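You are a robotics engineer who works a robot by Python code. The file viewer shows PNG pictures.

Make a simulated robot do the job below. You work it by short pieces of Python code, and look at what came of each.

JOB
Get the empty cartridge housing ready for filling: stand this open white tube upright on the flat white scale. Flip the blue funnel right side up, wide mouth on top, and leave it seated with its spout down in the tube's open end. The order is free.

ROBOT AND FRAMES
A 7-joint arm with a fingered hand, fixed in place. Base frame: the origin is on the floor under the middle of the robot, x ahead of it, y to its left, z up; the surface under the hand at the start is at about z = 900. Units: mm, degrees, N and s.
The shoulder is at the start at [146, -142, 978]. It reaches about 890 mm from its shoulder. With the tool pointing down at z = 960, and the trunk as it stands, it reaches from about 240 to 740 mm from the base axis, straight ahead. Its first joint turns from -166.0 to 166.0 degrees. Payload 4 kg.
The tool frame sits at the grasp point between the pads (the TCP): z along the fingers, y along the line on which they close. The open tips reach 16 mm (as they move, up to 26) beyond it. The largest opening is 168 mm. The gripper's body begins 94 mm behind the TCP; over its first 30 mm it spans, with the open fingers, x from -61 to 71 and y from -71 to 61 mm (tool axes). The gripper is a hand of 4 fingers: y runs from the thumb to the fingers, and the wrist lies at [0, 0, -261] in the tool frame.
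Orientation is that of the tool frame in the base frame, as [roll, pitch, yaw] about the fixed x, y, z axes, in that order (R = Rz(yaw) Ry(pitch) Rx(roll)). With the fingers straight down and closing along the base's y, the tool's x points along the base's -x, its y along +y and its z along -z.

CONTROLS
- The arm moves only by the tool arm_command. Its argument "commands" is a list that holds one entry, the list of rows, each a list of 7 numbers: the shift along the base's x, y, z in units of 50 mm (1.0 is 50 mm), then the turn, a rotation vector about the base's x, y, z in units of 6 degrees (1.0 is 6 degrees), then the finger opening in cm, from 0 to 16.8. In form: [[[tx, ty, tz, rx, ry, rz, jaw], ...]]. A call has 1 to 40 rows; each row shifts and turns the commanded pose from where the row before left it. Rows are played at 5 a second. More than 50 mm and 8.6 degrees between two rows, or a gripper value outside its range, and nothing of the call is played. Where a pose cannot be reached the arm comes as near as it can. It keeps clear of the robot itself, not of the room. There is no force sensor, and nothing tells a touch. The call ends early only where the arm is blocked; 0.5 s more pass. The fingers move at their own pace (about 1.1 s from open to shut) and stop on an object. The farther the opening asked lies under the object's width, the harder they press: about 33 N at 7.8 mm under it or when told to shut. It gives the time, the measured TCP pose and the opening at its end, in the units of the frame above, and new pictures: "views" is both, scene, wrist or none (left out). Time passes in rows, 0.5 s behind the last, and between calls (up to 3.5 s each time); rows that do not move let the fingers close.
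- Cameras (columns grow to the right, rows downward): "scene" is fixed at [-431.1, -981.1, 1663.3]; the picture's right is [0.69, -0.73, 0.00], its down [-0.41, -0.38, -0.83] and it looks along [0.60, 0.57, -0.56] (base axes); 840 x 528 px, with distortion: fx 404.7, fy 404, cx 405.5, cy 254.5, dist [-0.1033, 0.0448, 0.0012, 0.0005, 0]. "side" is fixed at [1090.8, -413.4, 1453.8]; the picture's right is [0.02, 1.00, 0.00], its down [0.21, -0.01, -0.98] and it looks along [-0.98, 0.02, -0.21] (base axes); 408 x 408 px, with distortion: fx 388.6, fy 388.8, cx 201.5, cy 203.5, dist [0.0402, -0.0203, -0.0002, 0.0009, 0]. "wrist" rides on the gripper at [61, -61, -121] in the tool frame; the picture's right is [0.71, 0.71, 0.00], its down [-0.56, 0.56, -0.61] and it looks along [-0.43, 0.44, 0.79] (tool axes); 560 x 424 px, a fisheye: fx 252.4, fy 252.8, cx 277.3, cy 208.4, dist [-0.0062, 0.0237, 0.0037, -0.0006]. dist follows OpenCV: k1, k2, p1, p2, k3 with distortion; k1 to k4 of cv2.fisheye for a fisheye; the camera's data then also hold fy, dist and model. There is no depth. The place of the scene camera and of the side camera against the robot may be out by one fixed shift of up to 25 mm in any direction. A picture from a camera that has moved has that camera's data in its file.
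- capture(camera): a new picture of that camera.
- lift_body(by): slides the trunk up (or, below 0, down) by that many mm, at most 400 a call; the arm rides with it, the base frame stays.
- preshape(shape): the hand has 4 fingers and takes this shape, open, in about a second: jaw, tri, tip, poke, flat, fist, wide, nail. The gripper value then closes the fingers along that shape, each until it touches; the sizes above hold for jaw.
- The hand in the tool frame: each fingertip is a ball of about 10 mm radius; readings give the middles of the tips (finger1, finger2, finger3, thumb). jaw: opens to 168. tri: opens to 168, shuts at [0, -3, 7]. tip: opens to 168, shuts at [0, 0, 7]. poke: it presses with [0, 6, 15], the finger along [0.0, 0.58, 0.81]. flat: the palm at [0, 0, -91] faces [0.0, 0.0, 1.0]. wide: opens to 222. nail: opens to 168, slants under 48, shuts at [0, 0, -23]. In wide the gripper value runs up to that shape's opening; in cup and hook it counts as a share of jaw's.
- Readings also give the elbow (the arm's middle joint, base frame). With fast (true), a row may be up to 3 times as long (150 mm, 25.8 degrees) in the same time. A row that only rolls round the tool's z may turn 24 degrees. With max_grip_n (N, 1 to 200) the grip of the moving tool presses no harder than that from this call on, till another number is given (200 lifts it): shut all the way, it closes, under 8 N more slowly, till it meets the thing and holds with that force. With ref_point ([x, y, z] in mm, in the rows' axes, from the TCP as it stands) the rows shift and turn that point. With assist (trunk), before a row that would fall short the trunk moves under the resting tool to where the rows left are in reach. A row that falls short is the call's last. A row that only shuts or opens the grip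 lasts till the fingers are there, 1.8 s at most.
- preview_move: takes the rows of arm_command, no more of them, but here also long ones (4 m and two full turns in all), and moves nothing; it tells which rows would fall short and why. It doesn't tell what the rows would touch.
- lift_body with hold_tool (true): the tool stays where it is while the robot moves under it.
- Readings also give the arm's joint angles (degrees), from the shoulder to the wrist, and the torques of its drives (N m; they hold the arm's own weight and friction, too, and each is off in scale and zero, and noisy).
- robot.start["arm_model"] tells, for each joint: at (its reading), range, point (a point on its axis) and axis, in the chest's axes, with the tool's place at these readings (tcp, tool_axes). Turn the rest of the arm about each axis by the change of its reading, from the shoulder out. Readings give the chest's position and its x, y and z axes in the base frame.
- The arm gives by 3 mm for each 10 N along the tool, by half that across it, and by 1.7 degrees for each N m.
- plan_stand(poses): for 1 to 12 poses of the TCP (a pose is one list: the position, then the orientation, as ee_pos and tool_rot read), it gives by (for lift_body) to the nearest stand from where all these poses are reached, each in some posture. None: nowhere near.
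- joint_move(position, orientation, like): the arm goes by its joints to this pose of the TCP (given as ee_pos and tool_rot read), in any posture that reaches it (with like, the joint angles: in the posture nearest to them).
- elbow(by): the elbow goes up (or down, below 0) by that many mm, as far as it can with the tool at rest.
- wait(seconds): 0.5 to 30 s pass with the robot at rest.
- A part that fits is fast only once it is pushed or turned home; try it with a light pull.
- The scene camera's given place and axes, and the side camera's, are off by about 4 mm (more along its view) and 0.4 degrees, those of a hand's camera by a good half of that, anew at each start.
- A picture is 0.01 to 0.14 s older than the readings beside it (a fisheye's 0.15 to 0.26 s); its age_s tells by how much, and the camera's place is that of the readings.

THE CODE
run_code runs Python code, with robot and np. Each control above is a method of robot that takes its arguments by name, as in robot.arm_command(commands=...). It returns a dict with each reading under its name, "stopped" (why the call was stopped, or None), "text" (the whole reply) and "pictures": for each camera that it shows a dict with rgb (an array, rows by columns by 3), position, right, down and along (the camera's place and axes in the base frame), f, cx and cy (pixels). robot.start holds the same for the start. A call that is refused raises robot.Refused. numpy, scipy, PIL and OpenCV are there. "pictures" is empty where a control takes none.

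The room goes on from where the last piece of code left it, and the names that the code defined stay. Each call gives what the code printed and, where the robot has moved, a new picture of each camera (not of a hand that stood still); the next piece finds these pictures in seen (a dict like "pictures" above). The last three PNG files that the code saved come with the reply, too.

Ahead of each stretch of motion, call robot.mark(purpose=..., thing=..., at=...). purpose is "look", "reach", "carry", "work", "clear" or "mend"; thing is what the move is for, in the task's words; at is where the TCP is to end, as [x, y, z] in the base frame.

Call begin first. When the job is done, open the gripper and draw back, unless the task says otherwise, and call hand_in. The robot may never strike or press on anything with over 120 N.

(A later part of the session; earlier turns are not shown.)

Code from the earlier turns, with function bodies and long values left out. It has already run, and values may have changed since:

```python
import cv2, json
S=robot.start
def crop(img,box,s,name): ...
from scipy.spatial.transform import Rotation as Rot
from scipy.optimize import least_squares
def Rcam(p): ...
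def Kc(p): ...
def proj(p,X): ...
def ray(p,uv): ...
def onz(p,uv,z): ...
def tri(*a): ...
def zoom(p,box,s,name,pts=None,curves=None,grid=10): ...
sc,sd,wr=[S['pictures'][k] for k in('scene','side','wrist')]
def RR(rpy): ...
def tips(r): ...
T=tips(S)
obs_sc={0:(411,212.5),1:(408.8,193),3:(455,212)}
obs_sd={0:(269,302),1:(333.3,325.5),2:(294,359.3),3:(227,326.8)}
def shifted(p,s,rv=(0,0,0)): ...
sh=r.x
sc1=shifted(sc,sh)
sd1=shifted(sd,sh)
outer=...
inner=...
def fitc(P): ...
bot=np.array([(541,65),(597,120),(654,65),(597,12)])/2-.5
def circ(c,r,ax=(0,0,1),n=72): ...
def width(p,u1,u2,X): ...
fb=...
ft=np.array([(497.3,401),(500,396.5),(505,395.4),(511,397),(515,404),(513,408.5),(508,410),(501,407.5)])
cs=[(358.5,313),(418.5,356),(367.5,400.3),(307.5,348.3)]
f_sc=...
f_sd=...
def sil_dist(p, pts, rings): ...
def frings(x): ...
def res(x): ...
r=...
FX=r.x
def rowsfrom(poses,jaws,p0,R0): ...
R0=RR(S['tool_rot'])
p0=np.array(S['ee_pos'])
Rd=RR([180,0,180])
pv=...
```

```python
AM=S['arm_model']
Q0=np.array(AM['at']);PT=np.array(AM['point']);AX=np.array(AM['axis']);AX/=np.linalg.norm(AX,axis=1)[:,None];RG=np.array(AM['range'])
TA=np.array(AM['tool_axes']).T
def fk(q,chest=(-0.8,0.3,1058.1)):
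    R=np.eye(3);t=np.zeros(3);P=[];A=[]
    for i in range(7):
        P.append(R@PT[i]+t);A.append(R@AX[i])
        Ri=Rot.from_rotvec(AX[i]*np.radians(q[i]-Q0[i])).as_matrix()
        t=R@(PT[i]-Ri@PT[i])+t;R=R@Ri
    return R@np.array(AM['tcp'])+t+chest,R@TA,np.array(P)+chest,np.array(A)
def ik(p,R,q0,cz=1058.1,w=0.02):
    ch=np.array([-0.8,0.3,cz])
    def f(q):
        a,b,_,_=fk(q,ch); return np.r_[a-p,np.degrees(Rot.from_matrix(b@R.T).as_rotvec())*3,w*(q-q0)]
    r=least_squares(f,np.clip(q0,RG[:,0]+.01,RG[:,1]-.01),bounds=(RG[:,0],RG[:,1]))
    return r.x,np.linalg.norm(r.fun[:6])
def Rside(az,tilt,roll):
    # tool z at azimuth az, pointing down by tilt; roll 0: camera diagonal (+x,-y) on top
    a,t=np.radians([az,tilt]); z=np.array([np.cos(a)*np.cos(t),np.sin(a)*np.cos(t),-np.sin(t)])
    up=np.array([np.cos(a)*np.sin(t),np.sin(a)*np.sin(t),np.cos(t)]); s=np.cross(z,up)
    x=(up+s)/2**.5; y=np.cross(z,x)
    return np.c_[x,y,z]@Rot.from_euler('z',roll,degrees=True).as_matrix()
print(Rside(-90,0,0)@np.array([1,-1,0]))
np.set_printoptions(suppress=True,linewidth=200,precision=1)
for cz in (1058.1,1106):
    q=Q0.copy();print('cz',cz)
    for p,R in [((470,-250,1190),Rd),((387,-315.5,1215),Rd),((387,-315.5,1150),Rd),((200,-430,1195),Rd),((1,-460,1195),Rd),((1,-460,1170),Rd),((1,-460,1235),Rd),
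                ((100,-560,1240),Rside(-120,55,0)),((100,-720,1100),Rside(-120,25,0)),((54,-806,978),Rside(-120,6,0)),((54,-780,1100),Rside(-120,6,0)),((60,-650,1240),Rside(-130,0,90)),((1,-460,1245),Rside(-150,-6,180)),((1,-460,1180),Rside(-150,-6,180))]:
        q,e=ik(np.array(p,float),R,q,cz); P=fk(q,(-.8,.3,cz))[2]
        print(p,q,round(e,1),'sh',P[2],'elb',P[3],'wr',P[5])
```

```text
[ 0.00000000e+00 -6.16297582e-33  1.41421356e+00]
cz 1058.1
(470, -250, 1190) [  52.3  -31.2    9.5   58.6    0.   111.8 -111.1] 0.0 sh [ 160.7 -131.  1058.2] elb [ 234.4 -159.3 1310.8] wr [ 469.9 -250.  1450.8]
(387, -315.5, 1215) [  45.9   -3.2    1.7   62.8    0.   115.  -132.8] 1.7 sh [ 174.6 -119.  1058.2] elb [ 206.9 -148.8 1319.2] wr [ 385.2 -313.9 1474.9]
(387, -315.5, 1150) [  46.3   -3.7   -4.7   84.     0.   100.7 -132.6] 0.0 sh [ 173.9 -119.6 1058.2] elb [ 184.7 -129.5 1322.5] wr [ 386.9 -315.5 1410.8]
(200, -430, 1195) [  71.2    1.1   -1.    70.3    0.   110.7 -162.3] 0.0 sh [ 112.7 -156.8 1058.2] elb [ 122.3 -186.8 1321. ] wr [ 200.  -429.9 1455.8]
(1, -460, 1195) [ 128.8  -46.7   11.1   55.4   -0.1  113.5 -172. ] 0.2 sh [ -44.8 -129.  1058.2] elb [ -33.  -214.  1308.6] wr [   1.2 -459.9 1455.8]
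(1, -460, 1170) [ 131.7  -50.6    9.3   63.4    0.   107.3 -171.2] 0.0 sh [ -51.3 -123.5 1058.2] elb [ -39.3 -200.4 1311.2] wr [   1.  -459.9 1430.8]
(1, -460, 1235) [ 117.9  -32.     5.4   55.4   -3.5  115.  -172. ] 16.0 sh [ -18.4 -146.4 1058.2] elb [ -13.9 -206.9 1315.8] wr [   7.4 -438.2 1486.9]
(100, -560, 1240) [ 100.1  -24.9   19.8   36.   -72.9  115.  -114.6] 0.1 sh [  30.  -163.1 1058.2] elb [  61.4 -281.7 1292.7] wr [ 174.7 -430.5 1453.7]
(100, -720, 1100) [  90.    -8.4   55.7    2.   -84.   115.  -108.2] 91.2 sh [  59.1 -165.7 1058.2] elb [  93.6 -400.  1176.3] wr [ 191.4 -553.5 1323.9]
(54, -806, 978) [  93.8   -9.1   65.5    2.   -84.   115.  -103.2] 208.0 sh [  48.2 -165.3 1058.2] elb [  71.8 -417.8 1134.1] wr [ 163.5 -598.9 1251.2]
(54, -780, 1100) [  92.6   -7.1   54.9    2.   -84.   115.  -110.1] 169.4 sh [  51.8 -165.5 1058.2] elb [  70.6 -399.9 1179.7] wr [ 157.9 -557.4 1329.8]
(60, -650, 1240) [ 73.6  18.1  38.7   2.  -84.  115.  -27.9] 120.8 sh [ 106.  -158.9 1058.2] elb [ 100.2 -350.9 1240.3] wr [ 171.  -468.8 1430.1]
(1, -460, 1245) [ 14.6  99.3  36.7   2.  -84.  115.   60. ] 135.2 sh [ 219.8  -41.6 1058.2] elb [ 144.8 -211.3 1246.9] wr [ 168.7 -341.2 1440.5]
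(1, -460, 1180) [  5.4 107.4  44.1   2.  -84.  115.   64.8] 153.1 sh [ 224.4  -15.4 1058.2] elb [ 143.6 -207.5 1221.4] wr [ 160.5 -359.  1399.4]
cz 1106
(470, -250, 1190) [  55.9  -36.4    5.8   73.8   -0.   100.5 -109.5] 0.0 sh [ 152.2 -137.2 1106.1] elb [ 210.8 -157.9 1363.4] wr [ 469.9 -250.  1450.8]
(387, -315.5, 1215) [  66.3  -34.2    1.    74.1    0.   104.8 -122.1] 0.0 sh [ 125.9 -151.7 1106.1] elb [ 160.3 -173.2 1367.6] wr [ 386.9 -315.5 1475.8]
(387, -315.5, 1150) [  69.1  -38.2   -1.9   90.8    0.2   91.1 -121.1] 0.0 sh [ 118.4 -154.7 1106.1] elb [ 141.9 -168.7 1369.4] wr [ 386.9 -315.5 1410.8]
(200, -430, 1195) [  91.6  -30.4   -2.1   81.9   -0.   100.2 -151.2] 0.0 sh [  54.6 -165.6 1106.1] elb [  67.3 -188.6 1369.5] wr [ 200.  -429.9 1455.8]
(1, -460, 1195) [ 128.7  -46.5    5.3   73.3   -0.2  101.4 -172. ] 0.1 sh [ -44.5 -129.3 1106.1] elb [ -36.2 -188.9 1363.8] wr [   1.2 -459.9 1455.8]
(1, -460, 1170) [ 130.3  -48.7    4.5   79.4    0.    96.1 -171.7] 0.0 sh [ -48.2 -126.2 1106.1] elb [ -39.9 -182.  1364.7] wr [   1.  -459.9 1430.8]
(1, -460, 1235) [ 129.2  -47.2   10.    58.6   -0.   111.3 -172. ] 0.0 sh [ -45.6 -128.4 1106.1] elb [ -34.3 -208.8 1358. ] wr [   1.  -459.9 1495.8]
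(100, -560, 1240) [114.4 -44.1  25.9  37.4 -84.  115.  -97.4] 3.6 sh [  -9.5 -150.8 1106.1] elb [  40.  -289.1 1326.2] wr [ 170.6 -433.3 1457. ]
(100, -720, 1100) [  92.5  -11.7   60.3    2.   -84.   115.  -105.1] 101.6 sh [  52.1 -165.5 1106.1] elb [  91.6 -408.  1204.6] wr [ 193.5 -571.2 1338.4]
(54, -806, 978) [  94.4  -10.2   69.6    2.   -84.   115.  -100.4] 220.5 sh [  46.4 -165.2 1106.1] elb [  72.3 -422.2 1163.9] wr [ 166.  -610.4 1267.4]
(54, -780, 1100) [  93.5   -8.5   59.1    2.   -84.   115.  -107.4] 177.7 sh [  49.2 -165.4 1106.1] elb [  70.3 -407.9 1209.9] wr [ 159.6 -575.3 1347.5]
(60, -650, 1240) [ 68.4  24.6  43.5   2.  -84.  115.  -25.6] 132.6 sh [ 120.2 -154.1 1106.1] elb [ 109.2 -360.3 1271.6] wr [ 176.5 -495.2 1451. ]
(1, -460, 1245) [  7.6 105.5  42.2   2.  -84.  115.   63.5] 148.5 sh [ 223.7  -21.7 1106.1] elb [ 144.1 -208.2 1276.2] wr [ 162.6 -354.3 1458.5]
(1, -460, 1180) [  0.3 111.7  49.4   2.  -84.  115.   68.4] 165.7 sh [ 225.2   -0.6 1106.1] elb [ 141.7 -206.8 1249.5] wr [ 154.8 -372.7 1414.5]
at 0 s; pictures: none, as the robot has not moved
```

```python
for cz in (1058.1,1106):
    q=Q0.copy();print('cz',cz)
    for p,R in [((387,-315.5,1150),Rd),((1,-460,1170),RR([180,0,160])),((1,-460,1230),Rside(-95,85,90)),
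                ((70,-540,1240),Rside(-105,55,90)),((100,-680,1100),Rside(-115,25,90)),((54,-806,978),Rside(-120,6,90)),((54,-806,978),Rside(-110,6,90)),((54,-780,1100),Rside(-120,6,90)),((60,-650,1240),Rside(-130,0,180)),((1,-460,1245),Rside(-150,-6,270)),((1,-460,1180),Rside(-150,-6,270)),((1,-460,1180),Rside(-135,-6,270)),((1,-460,1180),Rside(-120,-6,270)),((100,-400,1170),Rside(-150,-6,270))]:
        q,e=ik(np.array(p,float),R,q,cz); P=fk(q,(-.8,.3,cz))[2]
        print(p,q,round(e,1),'sh',P[2],'elb',P[3],'wr',P[5])
```

```text
cz 1058.1
(387, -315.5, 1150) [  67.6  -36.     0.    78.9   -0.   101.1 -121.5] 0.0 sh [ 122.6 -153.1 1058.2] elb [ 153.4 -172.  1320.4] wr [ 387.  -315.5 1410.8]
(1, -460, 1170) [ 110.2  -20.     0.4   74.2   -0.   105.4 -160.2] 0.0 sh [   2.  -155.5 1058.2] elb [   1.9 -193.4 1320.2] wr [   1.  -459.9 1430.8]
(1, -460, 1230) [ 104.   -10.6    1.8   59.1   -0.3  114.1 -133.2] 0.0 sh [  19.1 -160.8 1058.2] elb [  16.5 -204.9 1319.1] wr [   2.9 -437.3 1489.8]
(70, -540, 1240) [  57.9   31.1   -5.1   74.2   35.3   74.2 -156.1] 0.1 sh [ 147.4 -140.3 1058.2] elb [ 147.7 -153.  1322.6] wr [ 108.6 -395.4 1453.6]
(100, -680, 1100) [  44.9   34.9   11.5  106.5   31.5    1.4 -119.3] 0.0 sh [ 176.8 -116.8 1058.2] elb [ 192.4 -203.  1307.9] wr [ 199.9 -465.8 1210.2]
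(54, -806, 978) [  50.3   30.6   57.6   78.    45.5  -28.5 -104.2] 0.0 sh [ 165.2 -127.5 1058.2] elb [ 203.2 -365.  1168.5] wr [ 183.6 -581.3 1005.3]
(54, -806, 978) [  55.1   31.2   50.4   91.    31.6  -40.2 -110.7] 0.0 sh [ 154.2 -135.8 1058.2] elb [ 168.9 -360.2 1197.8] wr [ 142.7 -562.3 1005.2]
(54, -780, 1100) [  49.9   31.    36.5   87.7   41.9  -20.3 -112.8] 0.0 sh [ 166.  -126.7 1058.2] elb [ 195.1 -309.3 1247.6] wr [ 183.6 -555.3 1127.2]
(60, -650, 1240) [ 30.1  46.4  17.4  93.6  55.4 -12.3 -27.8] 0.0 sh [ 202.8  -82.9 1058.2] elb [ 229.2 -192.6 1297.6] wr [ 227.6 -450.2 1240. ]
(1, -460, 1245) [  6.3  69.9  12.8 109.   79.4 -13.5  76.4] 0.0 sh [ 224.2  -17.8 1058.2] elb [ 246.6 -108.3 1305.9] wr [ 225.6 -330.2 1217.7]
(1, -460, 1180) [  3.4  73.1  22.4 113.8  82.8 -16.   91. ] 0.0 sh [ 224.9   -9.4 1058.2] elb [ 256.  -138.8 1287. ] wr [ 225.6 -330.2 1152.7]
(1, -460, 1180) [  1.4  82.7  10.  128.7  66.5 -32.7  88.9] 0.0 sh [ 225.1   -3.7 1058.2] elb [ 233.5  -84.1 1310.2] wr [ 184.3 -276.5 1152.7]
(1, -460, 1180) [ -9.6 112.2   3.  130.4  25.7 -46.7  62.5] 0.0 sh [ 222.8   28.  1058.2] elb [ 212.   -20.6 1318.2] wr [ 130.6 -235.4 1152.6]
(100, -400, 1170) [-34.7  95.7  28.1  99.   84.   -5.1  81.4] 28.0 sh [ 195.7   94.7 1058.2] elb [ 270.8  -41.2 1272.6] wr [ 300.7 -249.4 1169.2]
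cz 1106
(387, -315.5, 1150) [  68.5  -36.5   -2.1   91.    -3.5   91.1 -118.4] 0.2 sh [ 120.  -154.1 1106.1] elb [ 142.4 -168.  1369.5] wr [ 387.1 -315.2 1410.8]
(1, -460, 1170) [ 111.2  -21.5   -2.7   87.7   -0.1   95.1 -159.6] 0.1 sh [  -0.8 -154.5 1106.1] elb [  -0.6 -177.9 1369.7] wr [   1.1 -459.9 1430.8]
(1, -460, 1230) [ 104.8  -11.7   -4.6   77.3   -0.7  102.3 -132.4] 0.0 sh [  16.9 -160.2 1106.1] elb [  16.2 -174.9 1370.4] wr [   2.9 -437.3 1489.8]
(70, -540, 1240) [  74.6    3.1  -14.1   93.7   36.5   63.9 -145.8] 0.0 sh [ 103.2 -159.7 1106.1] elb [  97.1 -131.2 1369.2] wr [ 108.7 -395.4 1453.6]
(100, -680, 1100) [  66.9    0.6   12.3  117.8   42.    -4.1 -106.6] 0.0 sh [ 124.4 -152.3 1106.1] elb [ 159.2 -236.3 1354.7] wr [ 199.8 -465.8 1210.2]
(54, -806, 978) [ 69.5   3.3  63.7  80.9  56.8 -29.3 -91.7] 0.0 sh [ 117.2 -155.2 1106.1] elb [ 191.5 -394.9 1190.1] wr [ 183.6 -581.3 1005.3]
(54, -806, 978) [ 75.2   1.   57.7  93.   48.1 -42.1 -94.2] 0.0 sh [ 101.6 -160.2 1106.1] elb [ 158.9 -394.2 1215.7] wr [ 142.7 -562.3 1005.3]
(54, -780, 1100) [ 70.3   1.3  39.9  95.6  54.1 -23.4 -99.5] 0.0 sh [ 115.  -156.  1106.1] elb [ 176.8 -341.9 1284.1] wr [ 183.6 -555.3 1127.2]
(60, -650, 1240) [ 50.9  15.6  15.3 110.   67.8 -15.  -12.6] 0.0 sh [ 163.8 -128.6 1106.1] elb [ 205.2 -224.  1349.5] wr [ 227.6 -450.2 1240. ]
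(1, -460, 1245) [ 12.4  62.2  15.7 119.7  84.  -14.5  90.4] 0.1 sh [ 221.3  -35.3 1106.1] elb [ 249.5 -137.2 1348.7] wr [ 225.5 -330.2 1217.8]
(1, -460, 1180) [ -5.5  82.9  33.7 108.5  84.  -17.4  97.2] 0.1 sh [ 224.4   16.3 1106.1] elb [ 262.8 -155.1 1304.2] wr [ 225.5 -330.2 1152.8]
(1, -460, 1180) [ -9.5  93.3  24.3 122.8  72.1 -35.5  98.5] 0.0 sh [ 222.9   27.7 1106.1] elb [ 238.2 -112.3 1330.2] wr [ 184.3 -276.5 1152.7]
(1, -460, 1180) [-17.1 115.   15.6 128.2  39.1 -53.6  75.8] 0.0 sh [ 217.9   49.  1106.1] elb [ 203.4  -55.4 1348.9] wr [ 130.6 -235.3 1152.7]
(100, -400, 1170) [-35.6  96.5  33.5 101.3  84.   -4.5  89.3] 30.2 sh [ 194.2   96.8 1106.1] elb [ 279.1  -56.  1304.8] wr [ 301.8 -250.4 1175.7]
at 0 s; pictures: none, as the robot has not moved
```

```python
from scipy.interpolate import PchipInterpolator
from scipy.spatial.transform import RotationSpline, Slerp
CUR={'p':np.array(S['ee_pos'],float),'R':RR(S['tool_rot']),'j':168.}
def plan(wps,v=30,w=6.5,n=None,ease=2.0):
    P=np.array([CUR['p']]+[x[0] for x in wps],float);Rs=[CUR['R']]+[x[1] for x in wps];J=np.array([CUR['j']]+[x[2] for x in wps],float)
    d=[max(np.linalg.norm(P[i+1]-P[i])/v,np.degrees(Rot.from_matrix(Rs[i+1]@Rs[i].T).magnitude())/w,1e-2) for i in range(len(wps))]
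    s=np.r_[0,np.cumsum(d)]
    n=n or int(np.ceil(s[-1]+ease))
    tt=np.linspace(0,n,n*20+1);vel=np.clip(np.minimum(tt,n-tt)/min(ease,n/2),0,1);c=np.cumsum(vel);c=(c-c[0])/(c[-1]-c[0])
    u=np.clip(c[20::20]*s[-1],0,s[-1])
    pp=PchipInterpolator(s,P)(u);jj=np.interp(u,s,J);rr=Slerp(s,Rot.from_matrix(np.array(Rs)))(u).as_matrix()
    return list(zip(pp,rr)),list(jj)
def mkrows(pl): return rowsfrom(pl[0],pl[1],CUR['p'],CUR['R'])
LOG=[]
def go(pl,**kw):
    r=robot.arm_command(commands=[mkrows(pl)],**kw)
    CUR['p'],CUR['R'],CUR['j']=np.array(pl[0][-1][0]),pl[0][-1][1],pl[1][-1]
    LOG.append(r);print(r['text'])
    print('err pos',np.array(r['ee_pos'])-CUR['p'],'rot',np.degrees(Rot.from_matrix(RR(r['tool_rot'])@CUR['R'].T).as_rotvec()))
    return r
def prev(pl): 
    t=robot.preview_move(commands=[mkrows(pl)])['text'];print(len(pl[0]),'rows:',t);return t
pl=plan([((466,-252,1118),Rd,168),((452,-250,1172),Rd,168),((428,-274,1195),Rd,168),((395,-307,1190),Rd,168),((386.5,-315.3,1172),Rd,145),((386.5,-315.3,1152),Rd,115)],v=25)
for (p,R),j in zip(*pl): print(p,round(j))
t=prev(pl)
```

```text
[ 471.3 -261.2 1093.7] 168
[ 467.7 -253.5 1110.5] 168
[ 462.6 -251.  1134.2] 168
[ 456.8 -250.2 1159.1] 168
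[ 448.1 -251.9 1178.5] 168
[ 433.2 -268.4 1193.6] 168
[ 416.2 -285.9 1194.4] 168
[ 398.5 -303.6 1191.2] 168
[ 386.9 -314.9 1175.6] 149
[ 386.5 -315.3 1158.1] 124
[ 386.5 -315.3 1152. ] 115
11 rows: every row is in reach
fingertips at the last pose, as now bent (base frame): [[294.0, -315.0, 1146.0], [387.0, -222.0, 1146.0], [480.0, -315.0, 1145.0], [387.0, -408.0, 1146.0]]
at 0 s; pictures: scene, wrist, side
```

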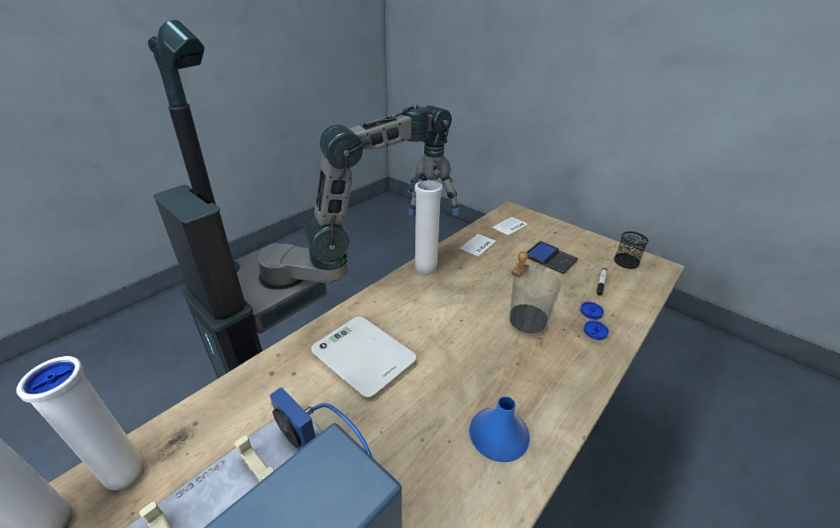

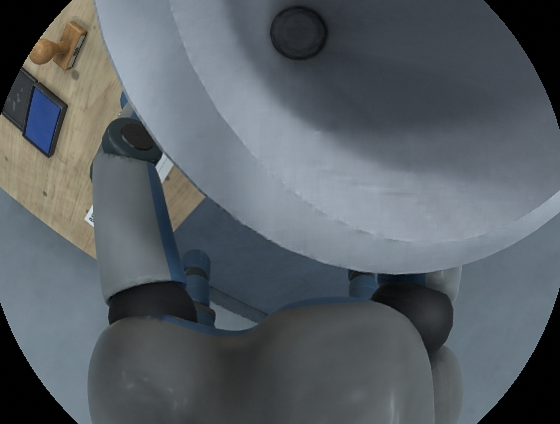

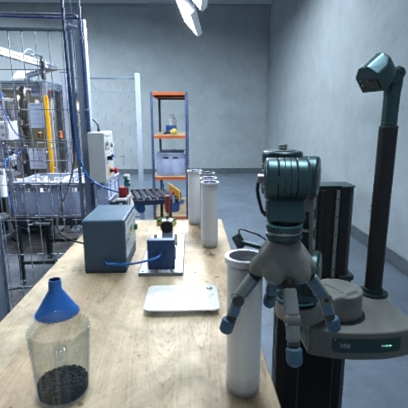

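```python
robot.mark(purpose='reach',thing='open white tube',at=[386.5,-315.3,1152])
r1=go(pl,views='both')
```

```text
time: 2.7
ee_pos: [385.5, -316.3, 1152.6]
tool_rot: [179.9, 0.1, 180.0]
gripper_width: 122.9
shape: jaw
fingertips: [[70.4, -0.1, 7.0], [0.5, 70.1, 6.8], [-69.7, 0.0, 6.8], [0.3, -68.5, 7.3]]
joint angles: [51.9, -12.5, -4.2, 82.9, 0.2, 101.4, -129.7]
joint torques: [-0.02, 0.03, -8.05, -6.67, -0.13, 0.18, 0.05]
elbow: [172.5, -139.9, 1322.4]
joints allow a turn about the tool's z of: [320.0, -50.0]
trunk travel left (down, up): [-542.0, 48.0]
chest position: [-0.8, 0.3, 1058.1]
chest axes: [[1.0, 0.0, 0.0], [0.0, 1.0, 0.0001], [0.0, -0.0001, 1.0]]
err pos [-1.  -1.   0.6] rot [ 0.1 -0.1  0. ]
at 3 s; pictures: scene, wrist, side
```

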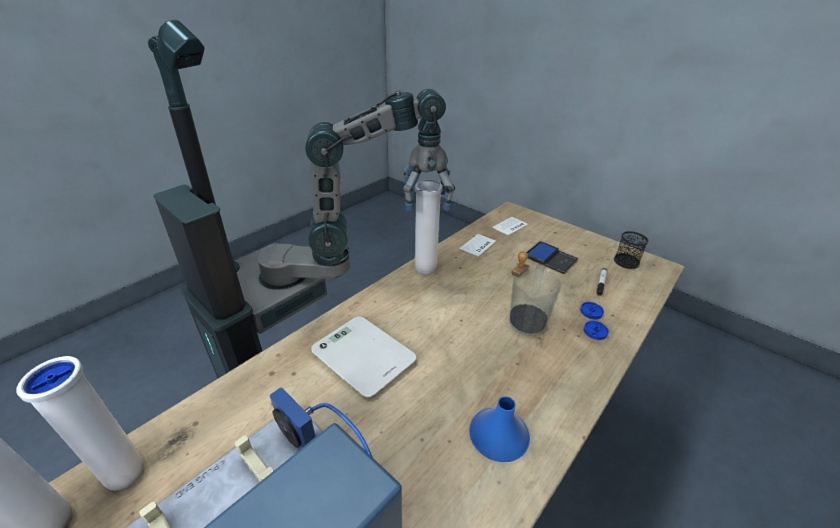

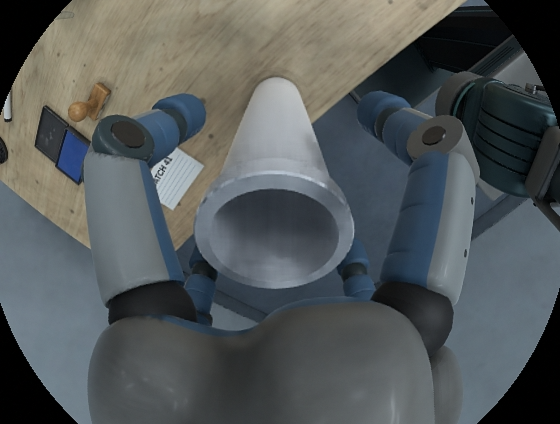

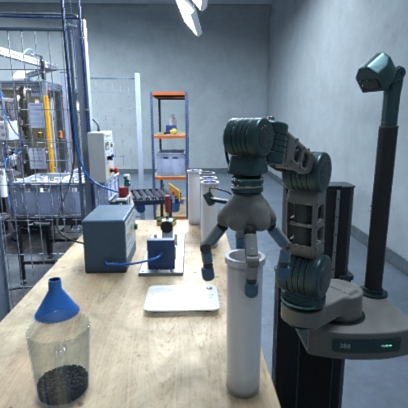

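```python
w1=seen['wrist']; print({k:v for k,v in w1.items() if k!='rgb'})
zoom(w1,(140,60,420,310),4,'a.png',curves=[proj(w1,circ((386.5,-315.3,1188),38.5)),proj(w1,circ((386.5,-315.3,1188),30.5)),proj(w1,circ((386.5,-315.3,899),34))],pts=proj(w1,tips(r1)),grid=20)
zoom(seen['side'],(190,190,310,310),7,'b.png',pts=proj(sd1,tips(r1)))
```

```text
{'position': array([ 323.4, -375.8, 1273.9]), 'right': array([-0.7,  0.7,  0. ]), 'down': array([0.6, 0.6, 0.6]), 'along': array([ 0.4,  0.4, -0.8]), 'f': 252.4, 'cx': 277.3, 'cy': 208.4, 'fy': 252.8, 'dist': array([-0.,  0.,  0., -0.]), 'model': 'fisheye', 'age_s': 0.219}
at 3 s; pictures: a.png, b.png
```

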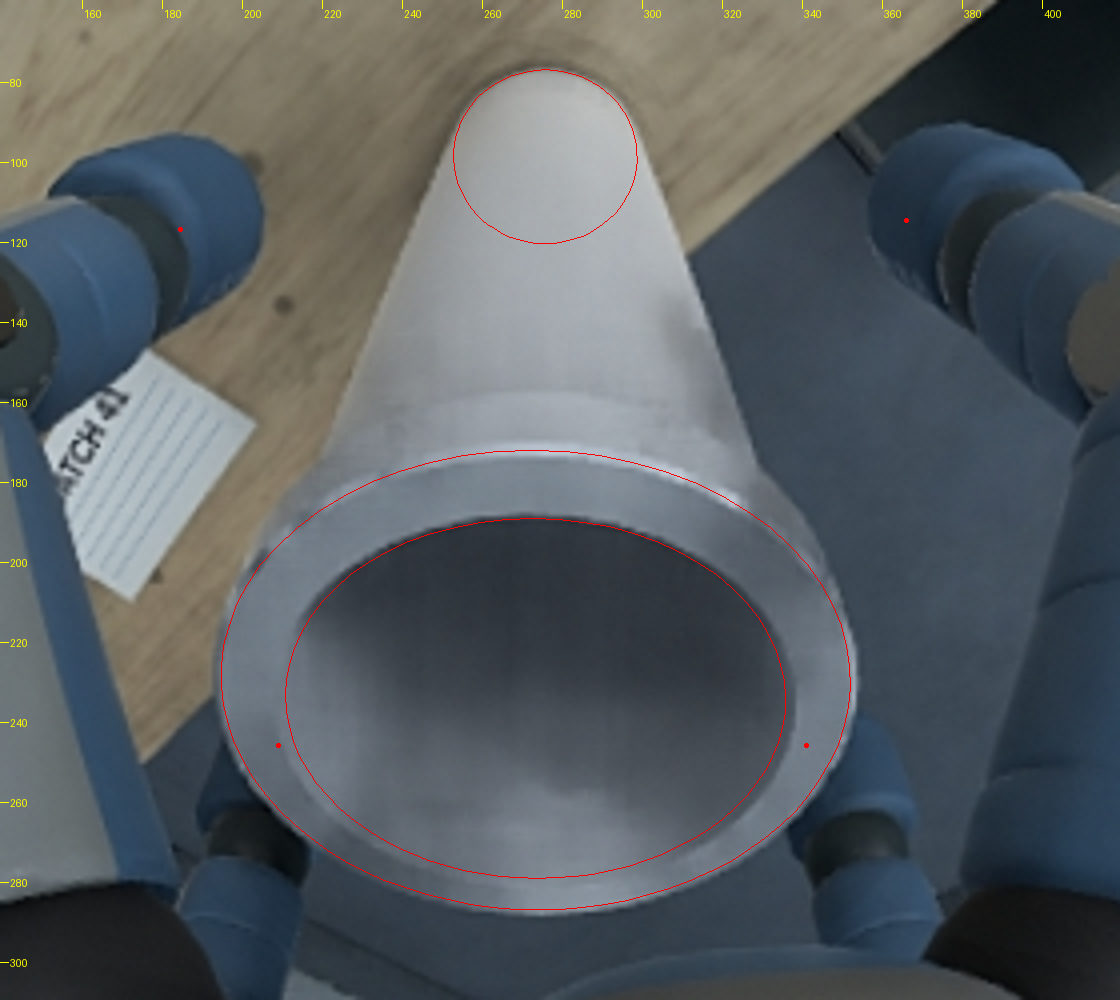

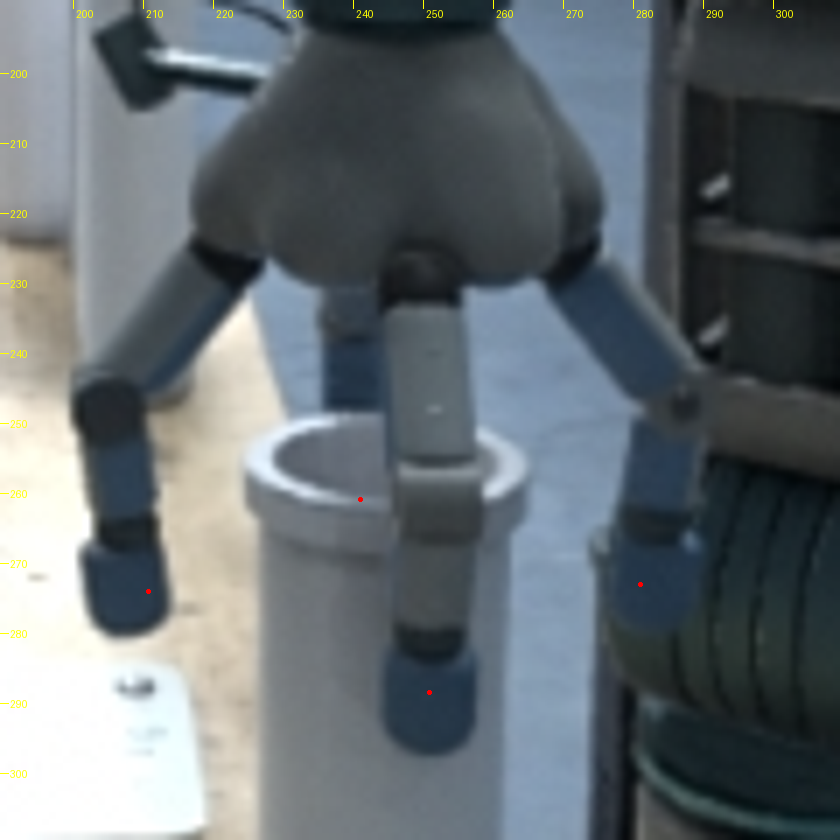

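```python
r2=go(([(CUR['p'],CUR['R'])],[50.]),max_grip_n=20,views='both')
```

```text
time: 4.2
ee_pos: [385.5, -316.2, 1152.6]
tool_rot: [179.9, 0.1, 180.0]
gripper_width: 66.2
shape: jaw
fingertips: [[41.0, 0.3, 6.2], [-0.3, 41.7, 6.6], [-41.0, -0.5, 6.5], [0.7, -40.6, 5.4]]
joint angles: [51.9, -12.5, -4.3, 82.9, 0.2, 101.4, -129.6]
joint torques: [0.33, -0.08, -8.34, -7.08, -0.04, 0.08, 0.03]
elbow: [172.5, -139.9, 1322.4]
joints allow a turn about the tool's z of: [320.0, -50.0]
trunk travel left (down, up): [-542.0, 48.0]
chest position: [-0.7, 0.3, 1058.1]
chest axes: [[1.0, 0.0, -0.0001], [0.0, 1.0, 0.0001], [0.0001, -0.0001, 1.0]]
err pos [-1.  -0.9  0.6] rot [ 0.1 -0.1  0. ]
at 4 s; pictures: scene, wrist, side
```

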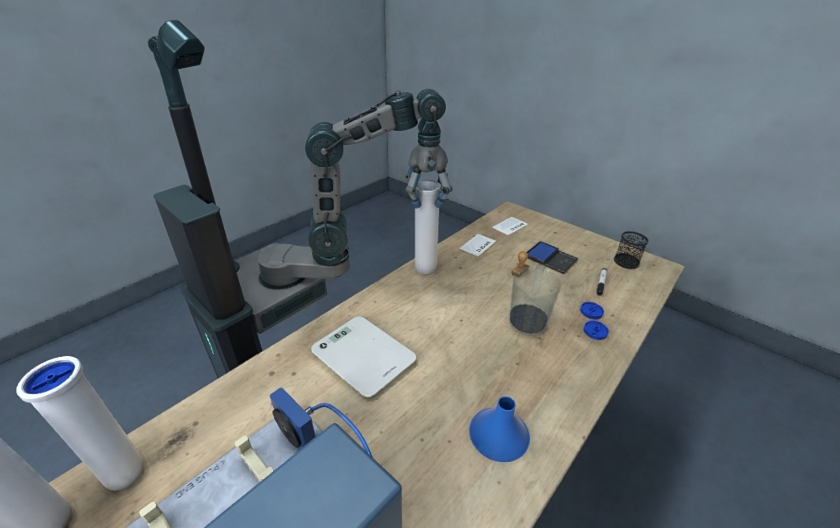

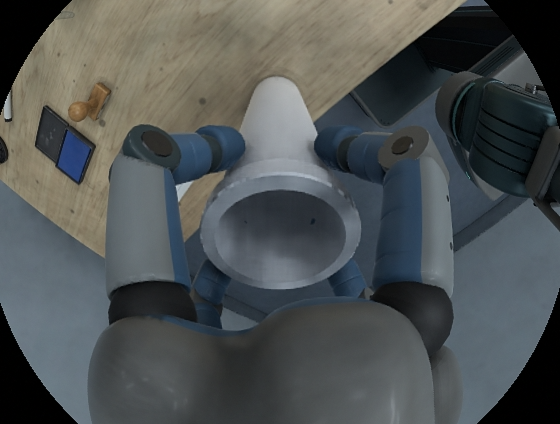

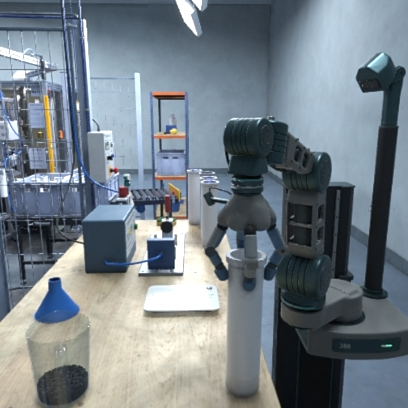

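```python
def Rz(a): return Rot.from_euler('z',a,degrees=True).as_matrix()
pl=plan([((384,-317,1180),Rd,50),((335,-345,1196),Rz(-6)@Rd,50),((180,-420,1197),Rz(-26)@Rd,50),((40,-457,1195),Rz(-42)@Rd,50),((2,-461,1184),Rz(-45)@Rd,50)],v=28,ease=3)
t=prev(pl)
if 'every row is in reach' in t:
    robot.mark(purpose='carry',thing='open white tube',at=[2,-461,1173])
    r3=go(pl,views='both')
```

```text
19 rows: every row is in reach
fingertips at the last pose, as now bent (base frame): [[-27.0, -432.0, 1179.0], [31.0, -432.0, 1179.0], [31.0, -490.0, 1178.0], [-26.0, -489.0, 1179.0]]
time: 8.5
ee_pos: [0.4, -461.8, 1186.5]
tool_rot: [-180.0, -0.1, 135.0]
gripper_width: 66.2
shape: jaw
fingertips: [[40.0, 0.6, 6.7], [-0.3, 41.7, 6.6], [-41.0, -0.5, 6.5], [0.7, -40.6, 5.4]]
joint angles: [92.4, 7.6, 1.1, 69.8, -0.4, 109.0, -144.8]
joint torques: [-0.3, 0.28, -9.22, -5.99, -0.13, 0.01, 0.06]
elbow: [46.1, -204.9, 1318.5]
joints allow a turn about the tool's z of: [330.0, -30.0]
trunk travel left (down, up): [-542.0, 48.0]
chest position: [-0.8, 0.3, 1058.1]
chest axes: [[1.0, 0.0, 0.0], [0.0, 1.0, 0.0001], [0.0, -0.0001, 1.0]]
err pos [-1.6 -0.8  2.5] rot [0.1 0.1 0. ]
at 8 s; pictures: scene, wrist, side
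```

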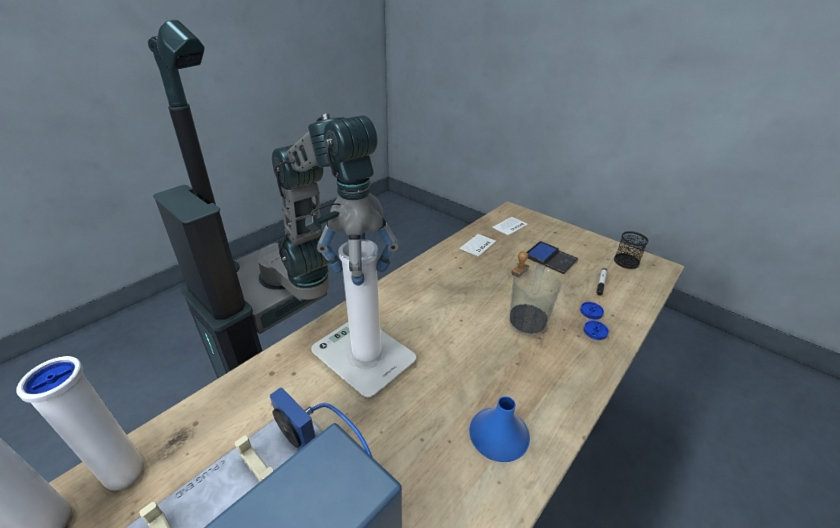

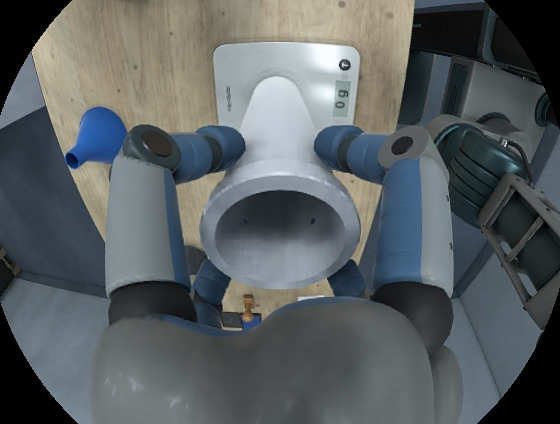

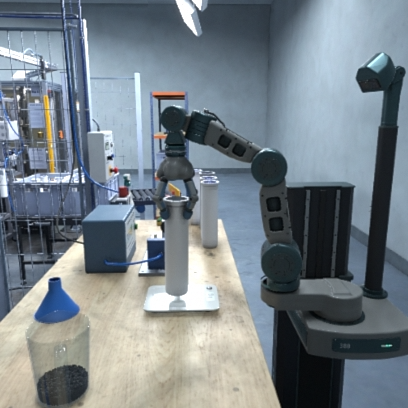

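```python
w3=seen['wrist'];sc3=shifted(seen['scene'],sh);sd3=shifted(seen['side'],sh)
tb=1186.5-(1152.6-899)
cv=lambda p:[proj(p,circ((0.4,-461.8,tb),34)),proj(p,circ((0.4,-461.8,tb+289),38.5))]
zoom(w3,(200,30,380,150),6,'a.png',curves=cv(w3))
zoom(sc3,(300,220,425,405),6,'b.png',curves=cv(sc3),pts=proj(sc3,tips(r3)))
zoom(sd3,(135,180,230,325),7,'c.png',curves=cv(sd3),pts=proj(sd3,tips(r3)))
print(tri((sc1,(322.7,345.2)),(sd1,(209,287.5)),(w3,(344.3,64.7))))
print(tri((sc1,(506.3,402.8)),(sd1,(54.7,279)),(w3,(71.5,160.5))))
```

```text
(array([ -53.6, -365.3,  919.1]), [array([-0.3,  0.3]), array([ 0.9, -0.4]), array([-2.2,  0.6])])
(array([  52.9, -809.6,  999.7]), [array([1.3, 1.5]), array([ 1.1, -0.6]), array([0.6, 0.9])])
at 8 s; pictures: a.png, b.png, c.png
```

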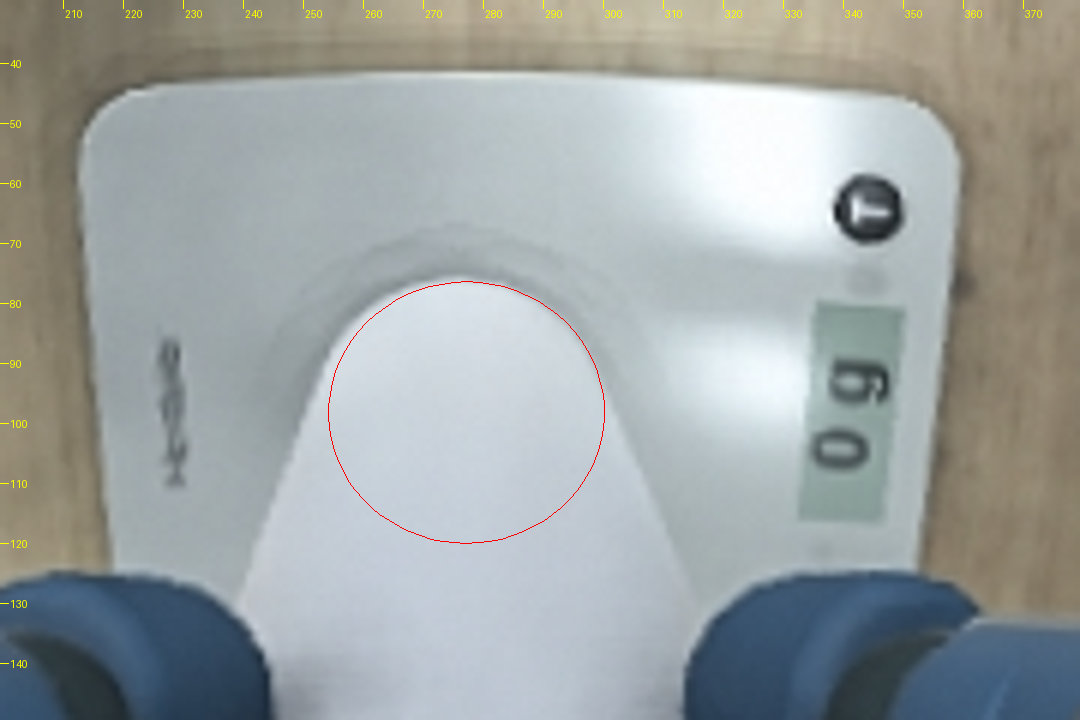

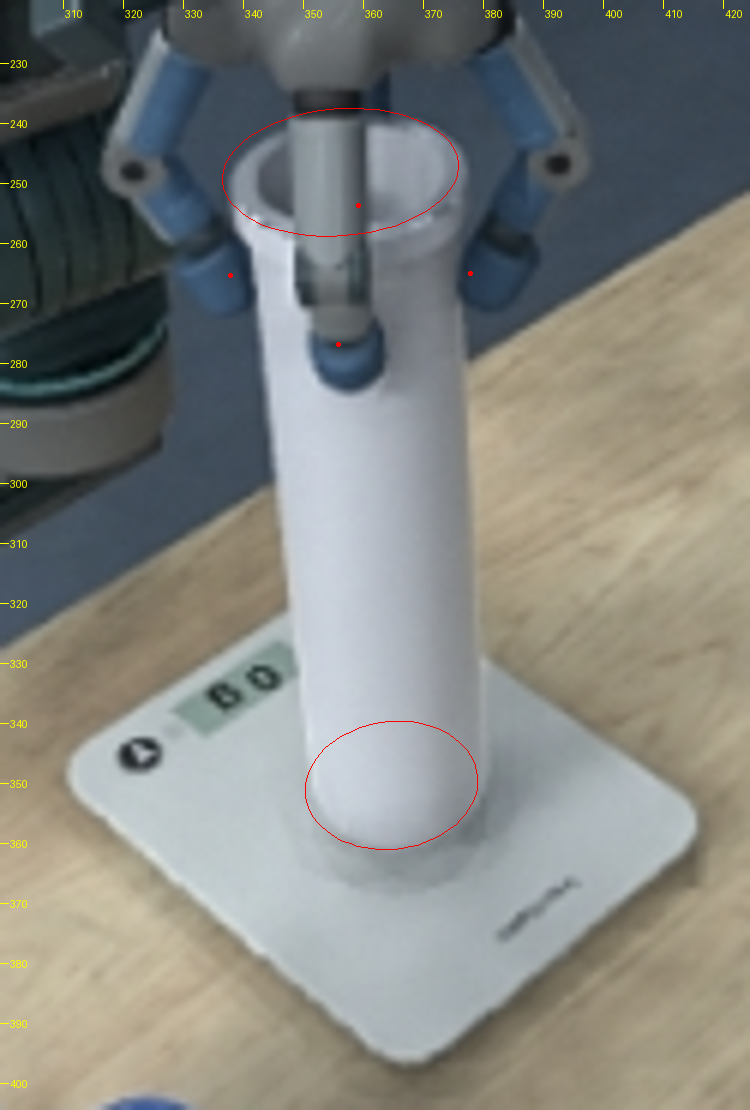

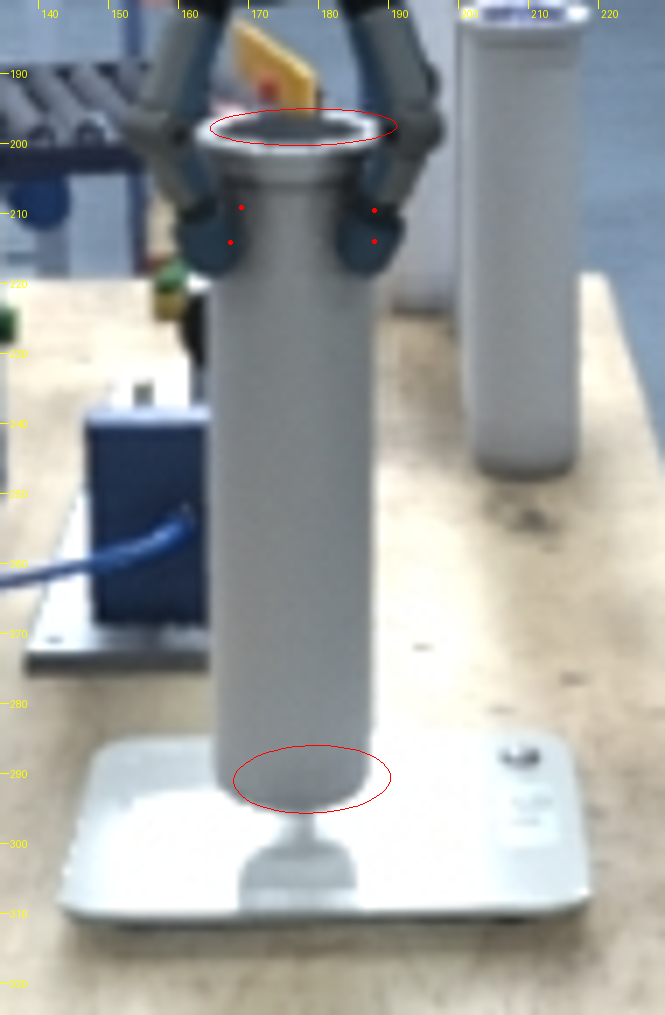

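```python
pl=plan([((2,-461,1171.5),CUR['R'],50)],n=4)
r4=go(pl,views='both')
zoom(r4['pictures']['wrist'],(200,30,380,150),5,'a.png')
```

```text
time: 9.7
ee_pos: [0.6, -462.2, 1172.7]
tool_rot: [-179.9, -0.1, 135.0]
gripper_width: 66.1
shape: jaw
fingertips: [[40.0, 0.6, 6.7], [-0.3, 41.7, 6.6], [-41.0, -0.5, 6.5], [0.7, -40.6, 5.4]]
joint angles: [92.1, 8.0, -0.4, 74.6, -0.6, 105.6, -144.7]
joint torques: [0.41, 0.07, -8.98, -6.93, -0.03, 0.11, 0.03]
elbow: [49.6, -199.3, 1319.6]
joints allow a turn about the tool's z of: [330.0, -30.0]
trunk travel left (down, up): [-542.0, 48.0]
chest position: [-0.9, 0.1, 1058.1]
chest axes: [[1.0, 0.0, 0.0001], [0.0, 1.0, 0.0002], [-0.0001, -0.0002, 1.0]]
err pos [-1.4 -1.2  1.2] rot [-0.   0.1  0. ]
at 10 s; pictures: scene, wrist, side, a.png
```

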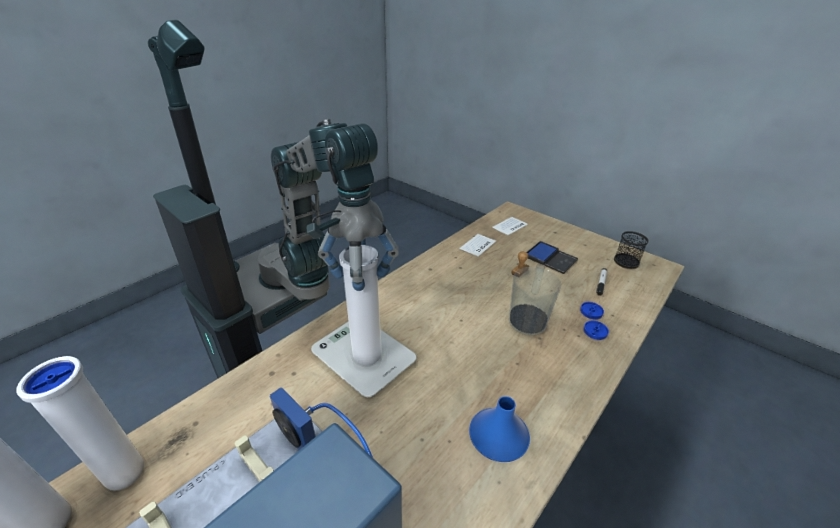

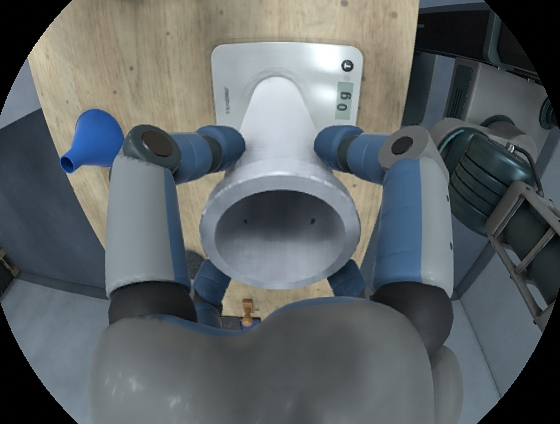

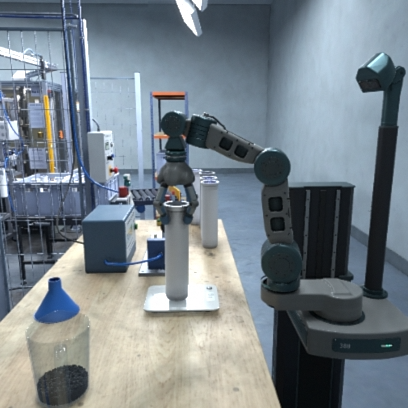

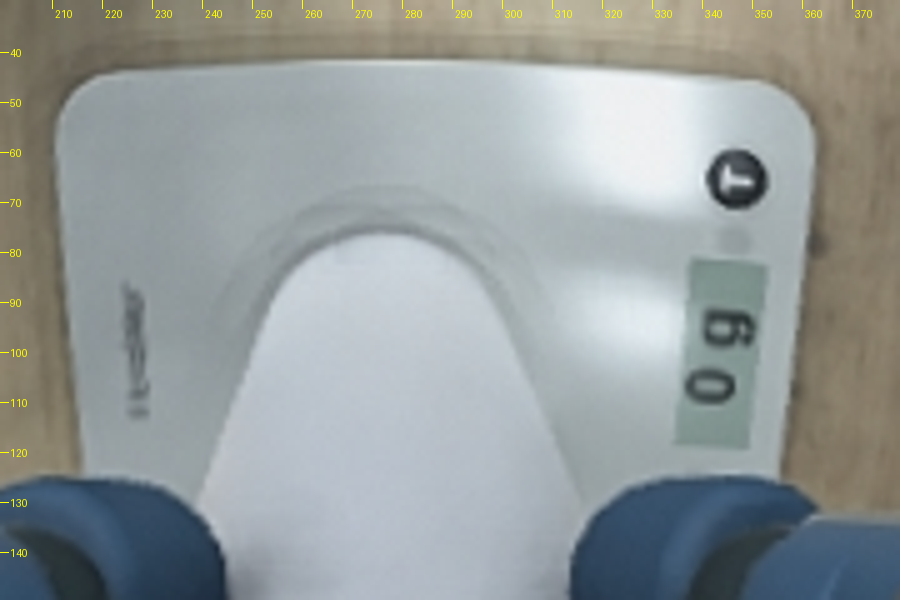

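```python
a=zoom(seen['side'],(150,275,205,320),14,'a.png')
b=zoom(seen['scene'],(335,335,400,385),14,'b.png')
c=zoom(robot.capture(camera='wrist')['pictures']['wrist'],(200,30,380,150),5,'c.png')
```

```text
at 10 s; pictures: a.png, b.png, c.png
```

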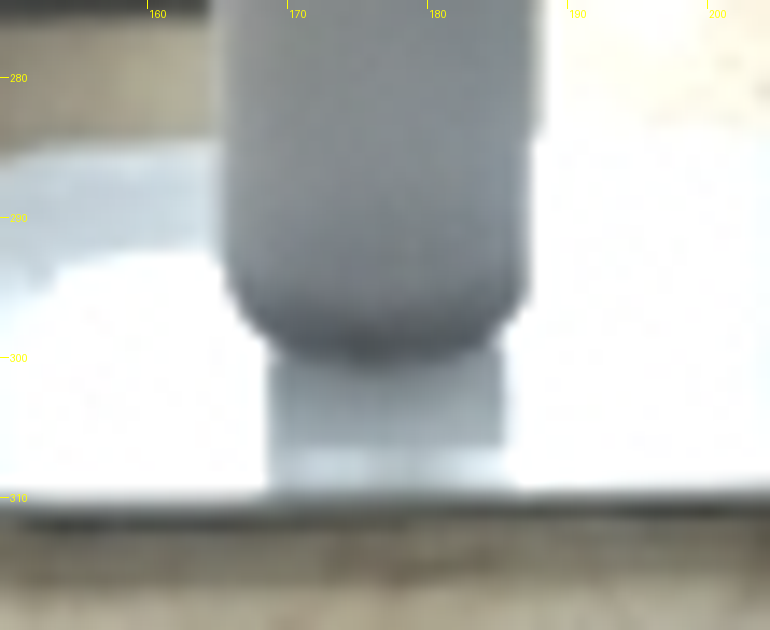

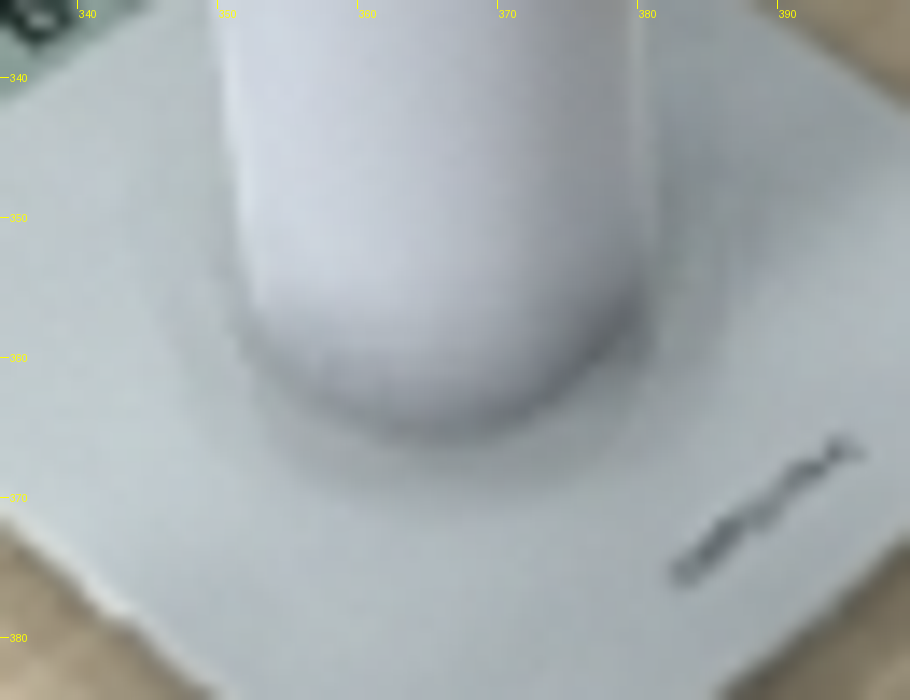

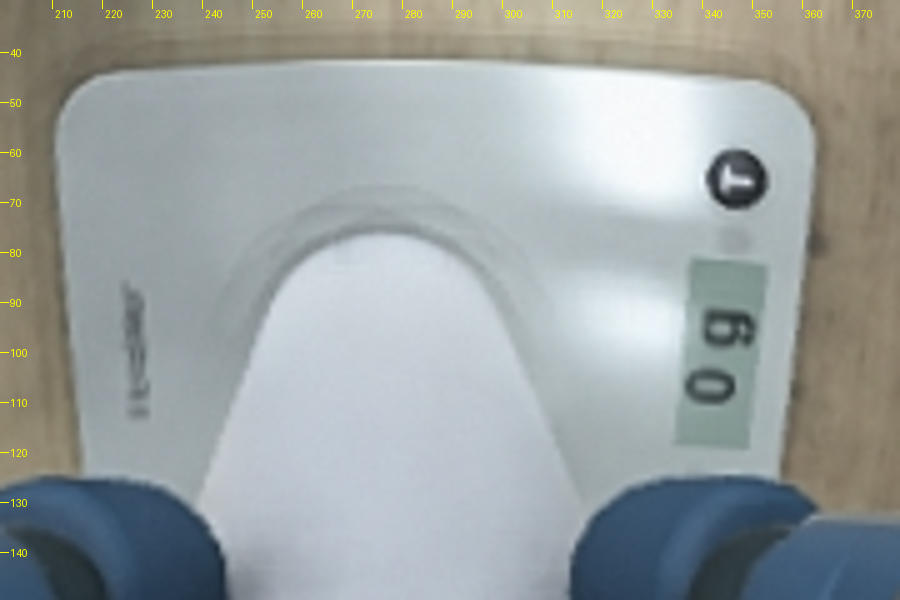

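```python
pl=plan([((2,-461,1168.5),CUR['R'],50)],n=2)
r5=go(pl,views='both')
zoom(r5['pictures']['wrist'],(200,30,380,150),5,'a.png')
```

```text
time: 10.6
ee_pos: [2.8, -461.4, 1170.5]
tool_rot: [-179.9, -0.1, 135.0]
gripper_width: 66.1
shape: jaw
fingertips: [[40.0, 0.6, 6.7], [-0.3, 41.7, 6.6], [-41.0, -0.5, 6.5], [0.7, -40.6, 5.4]]
joint angles: [92.0, 8.0, -0.8, 75.4, -0.6, 105.2, -144.6]
joint torques: [0.24, 0.03, -8.5, -6.68, 0.01, 0.09, -0.06]
elbow: [50.2, -196.6, 1318.2]
joints allow a turn about the tool's z of: [330.0, -30.0]
trunk travel left (down, up): [-542.0, 48.0]
chest position: [-0.9, 0.2, 1058.1]
chest axes: [[1.0, 0.0, 0.0001], [0.0, 1.0, 0.0002], [-0.0001, -0.0002, 1.0]]
err pos [ 0.8 -0.4  2. ] rot [-0.   0.1  0. ]
at 11 s; pictures: scene, wrist, side, a.png
```

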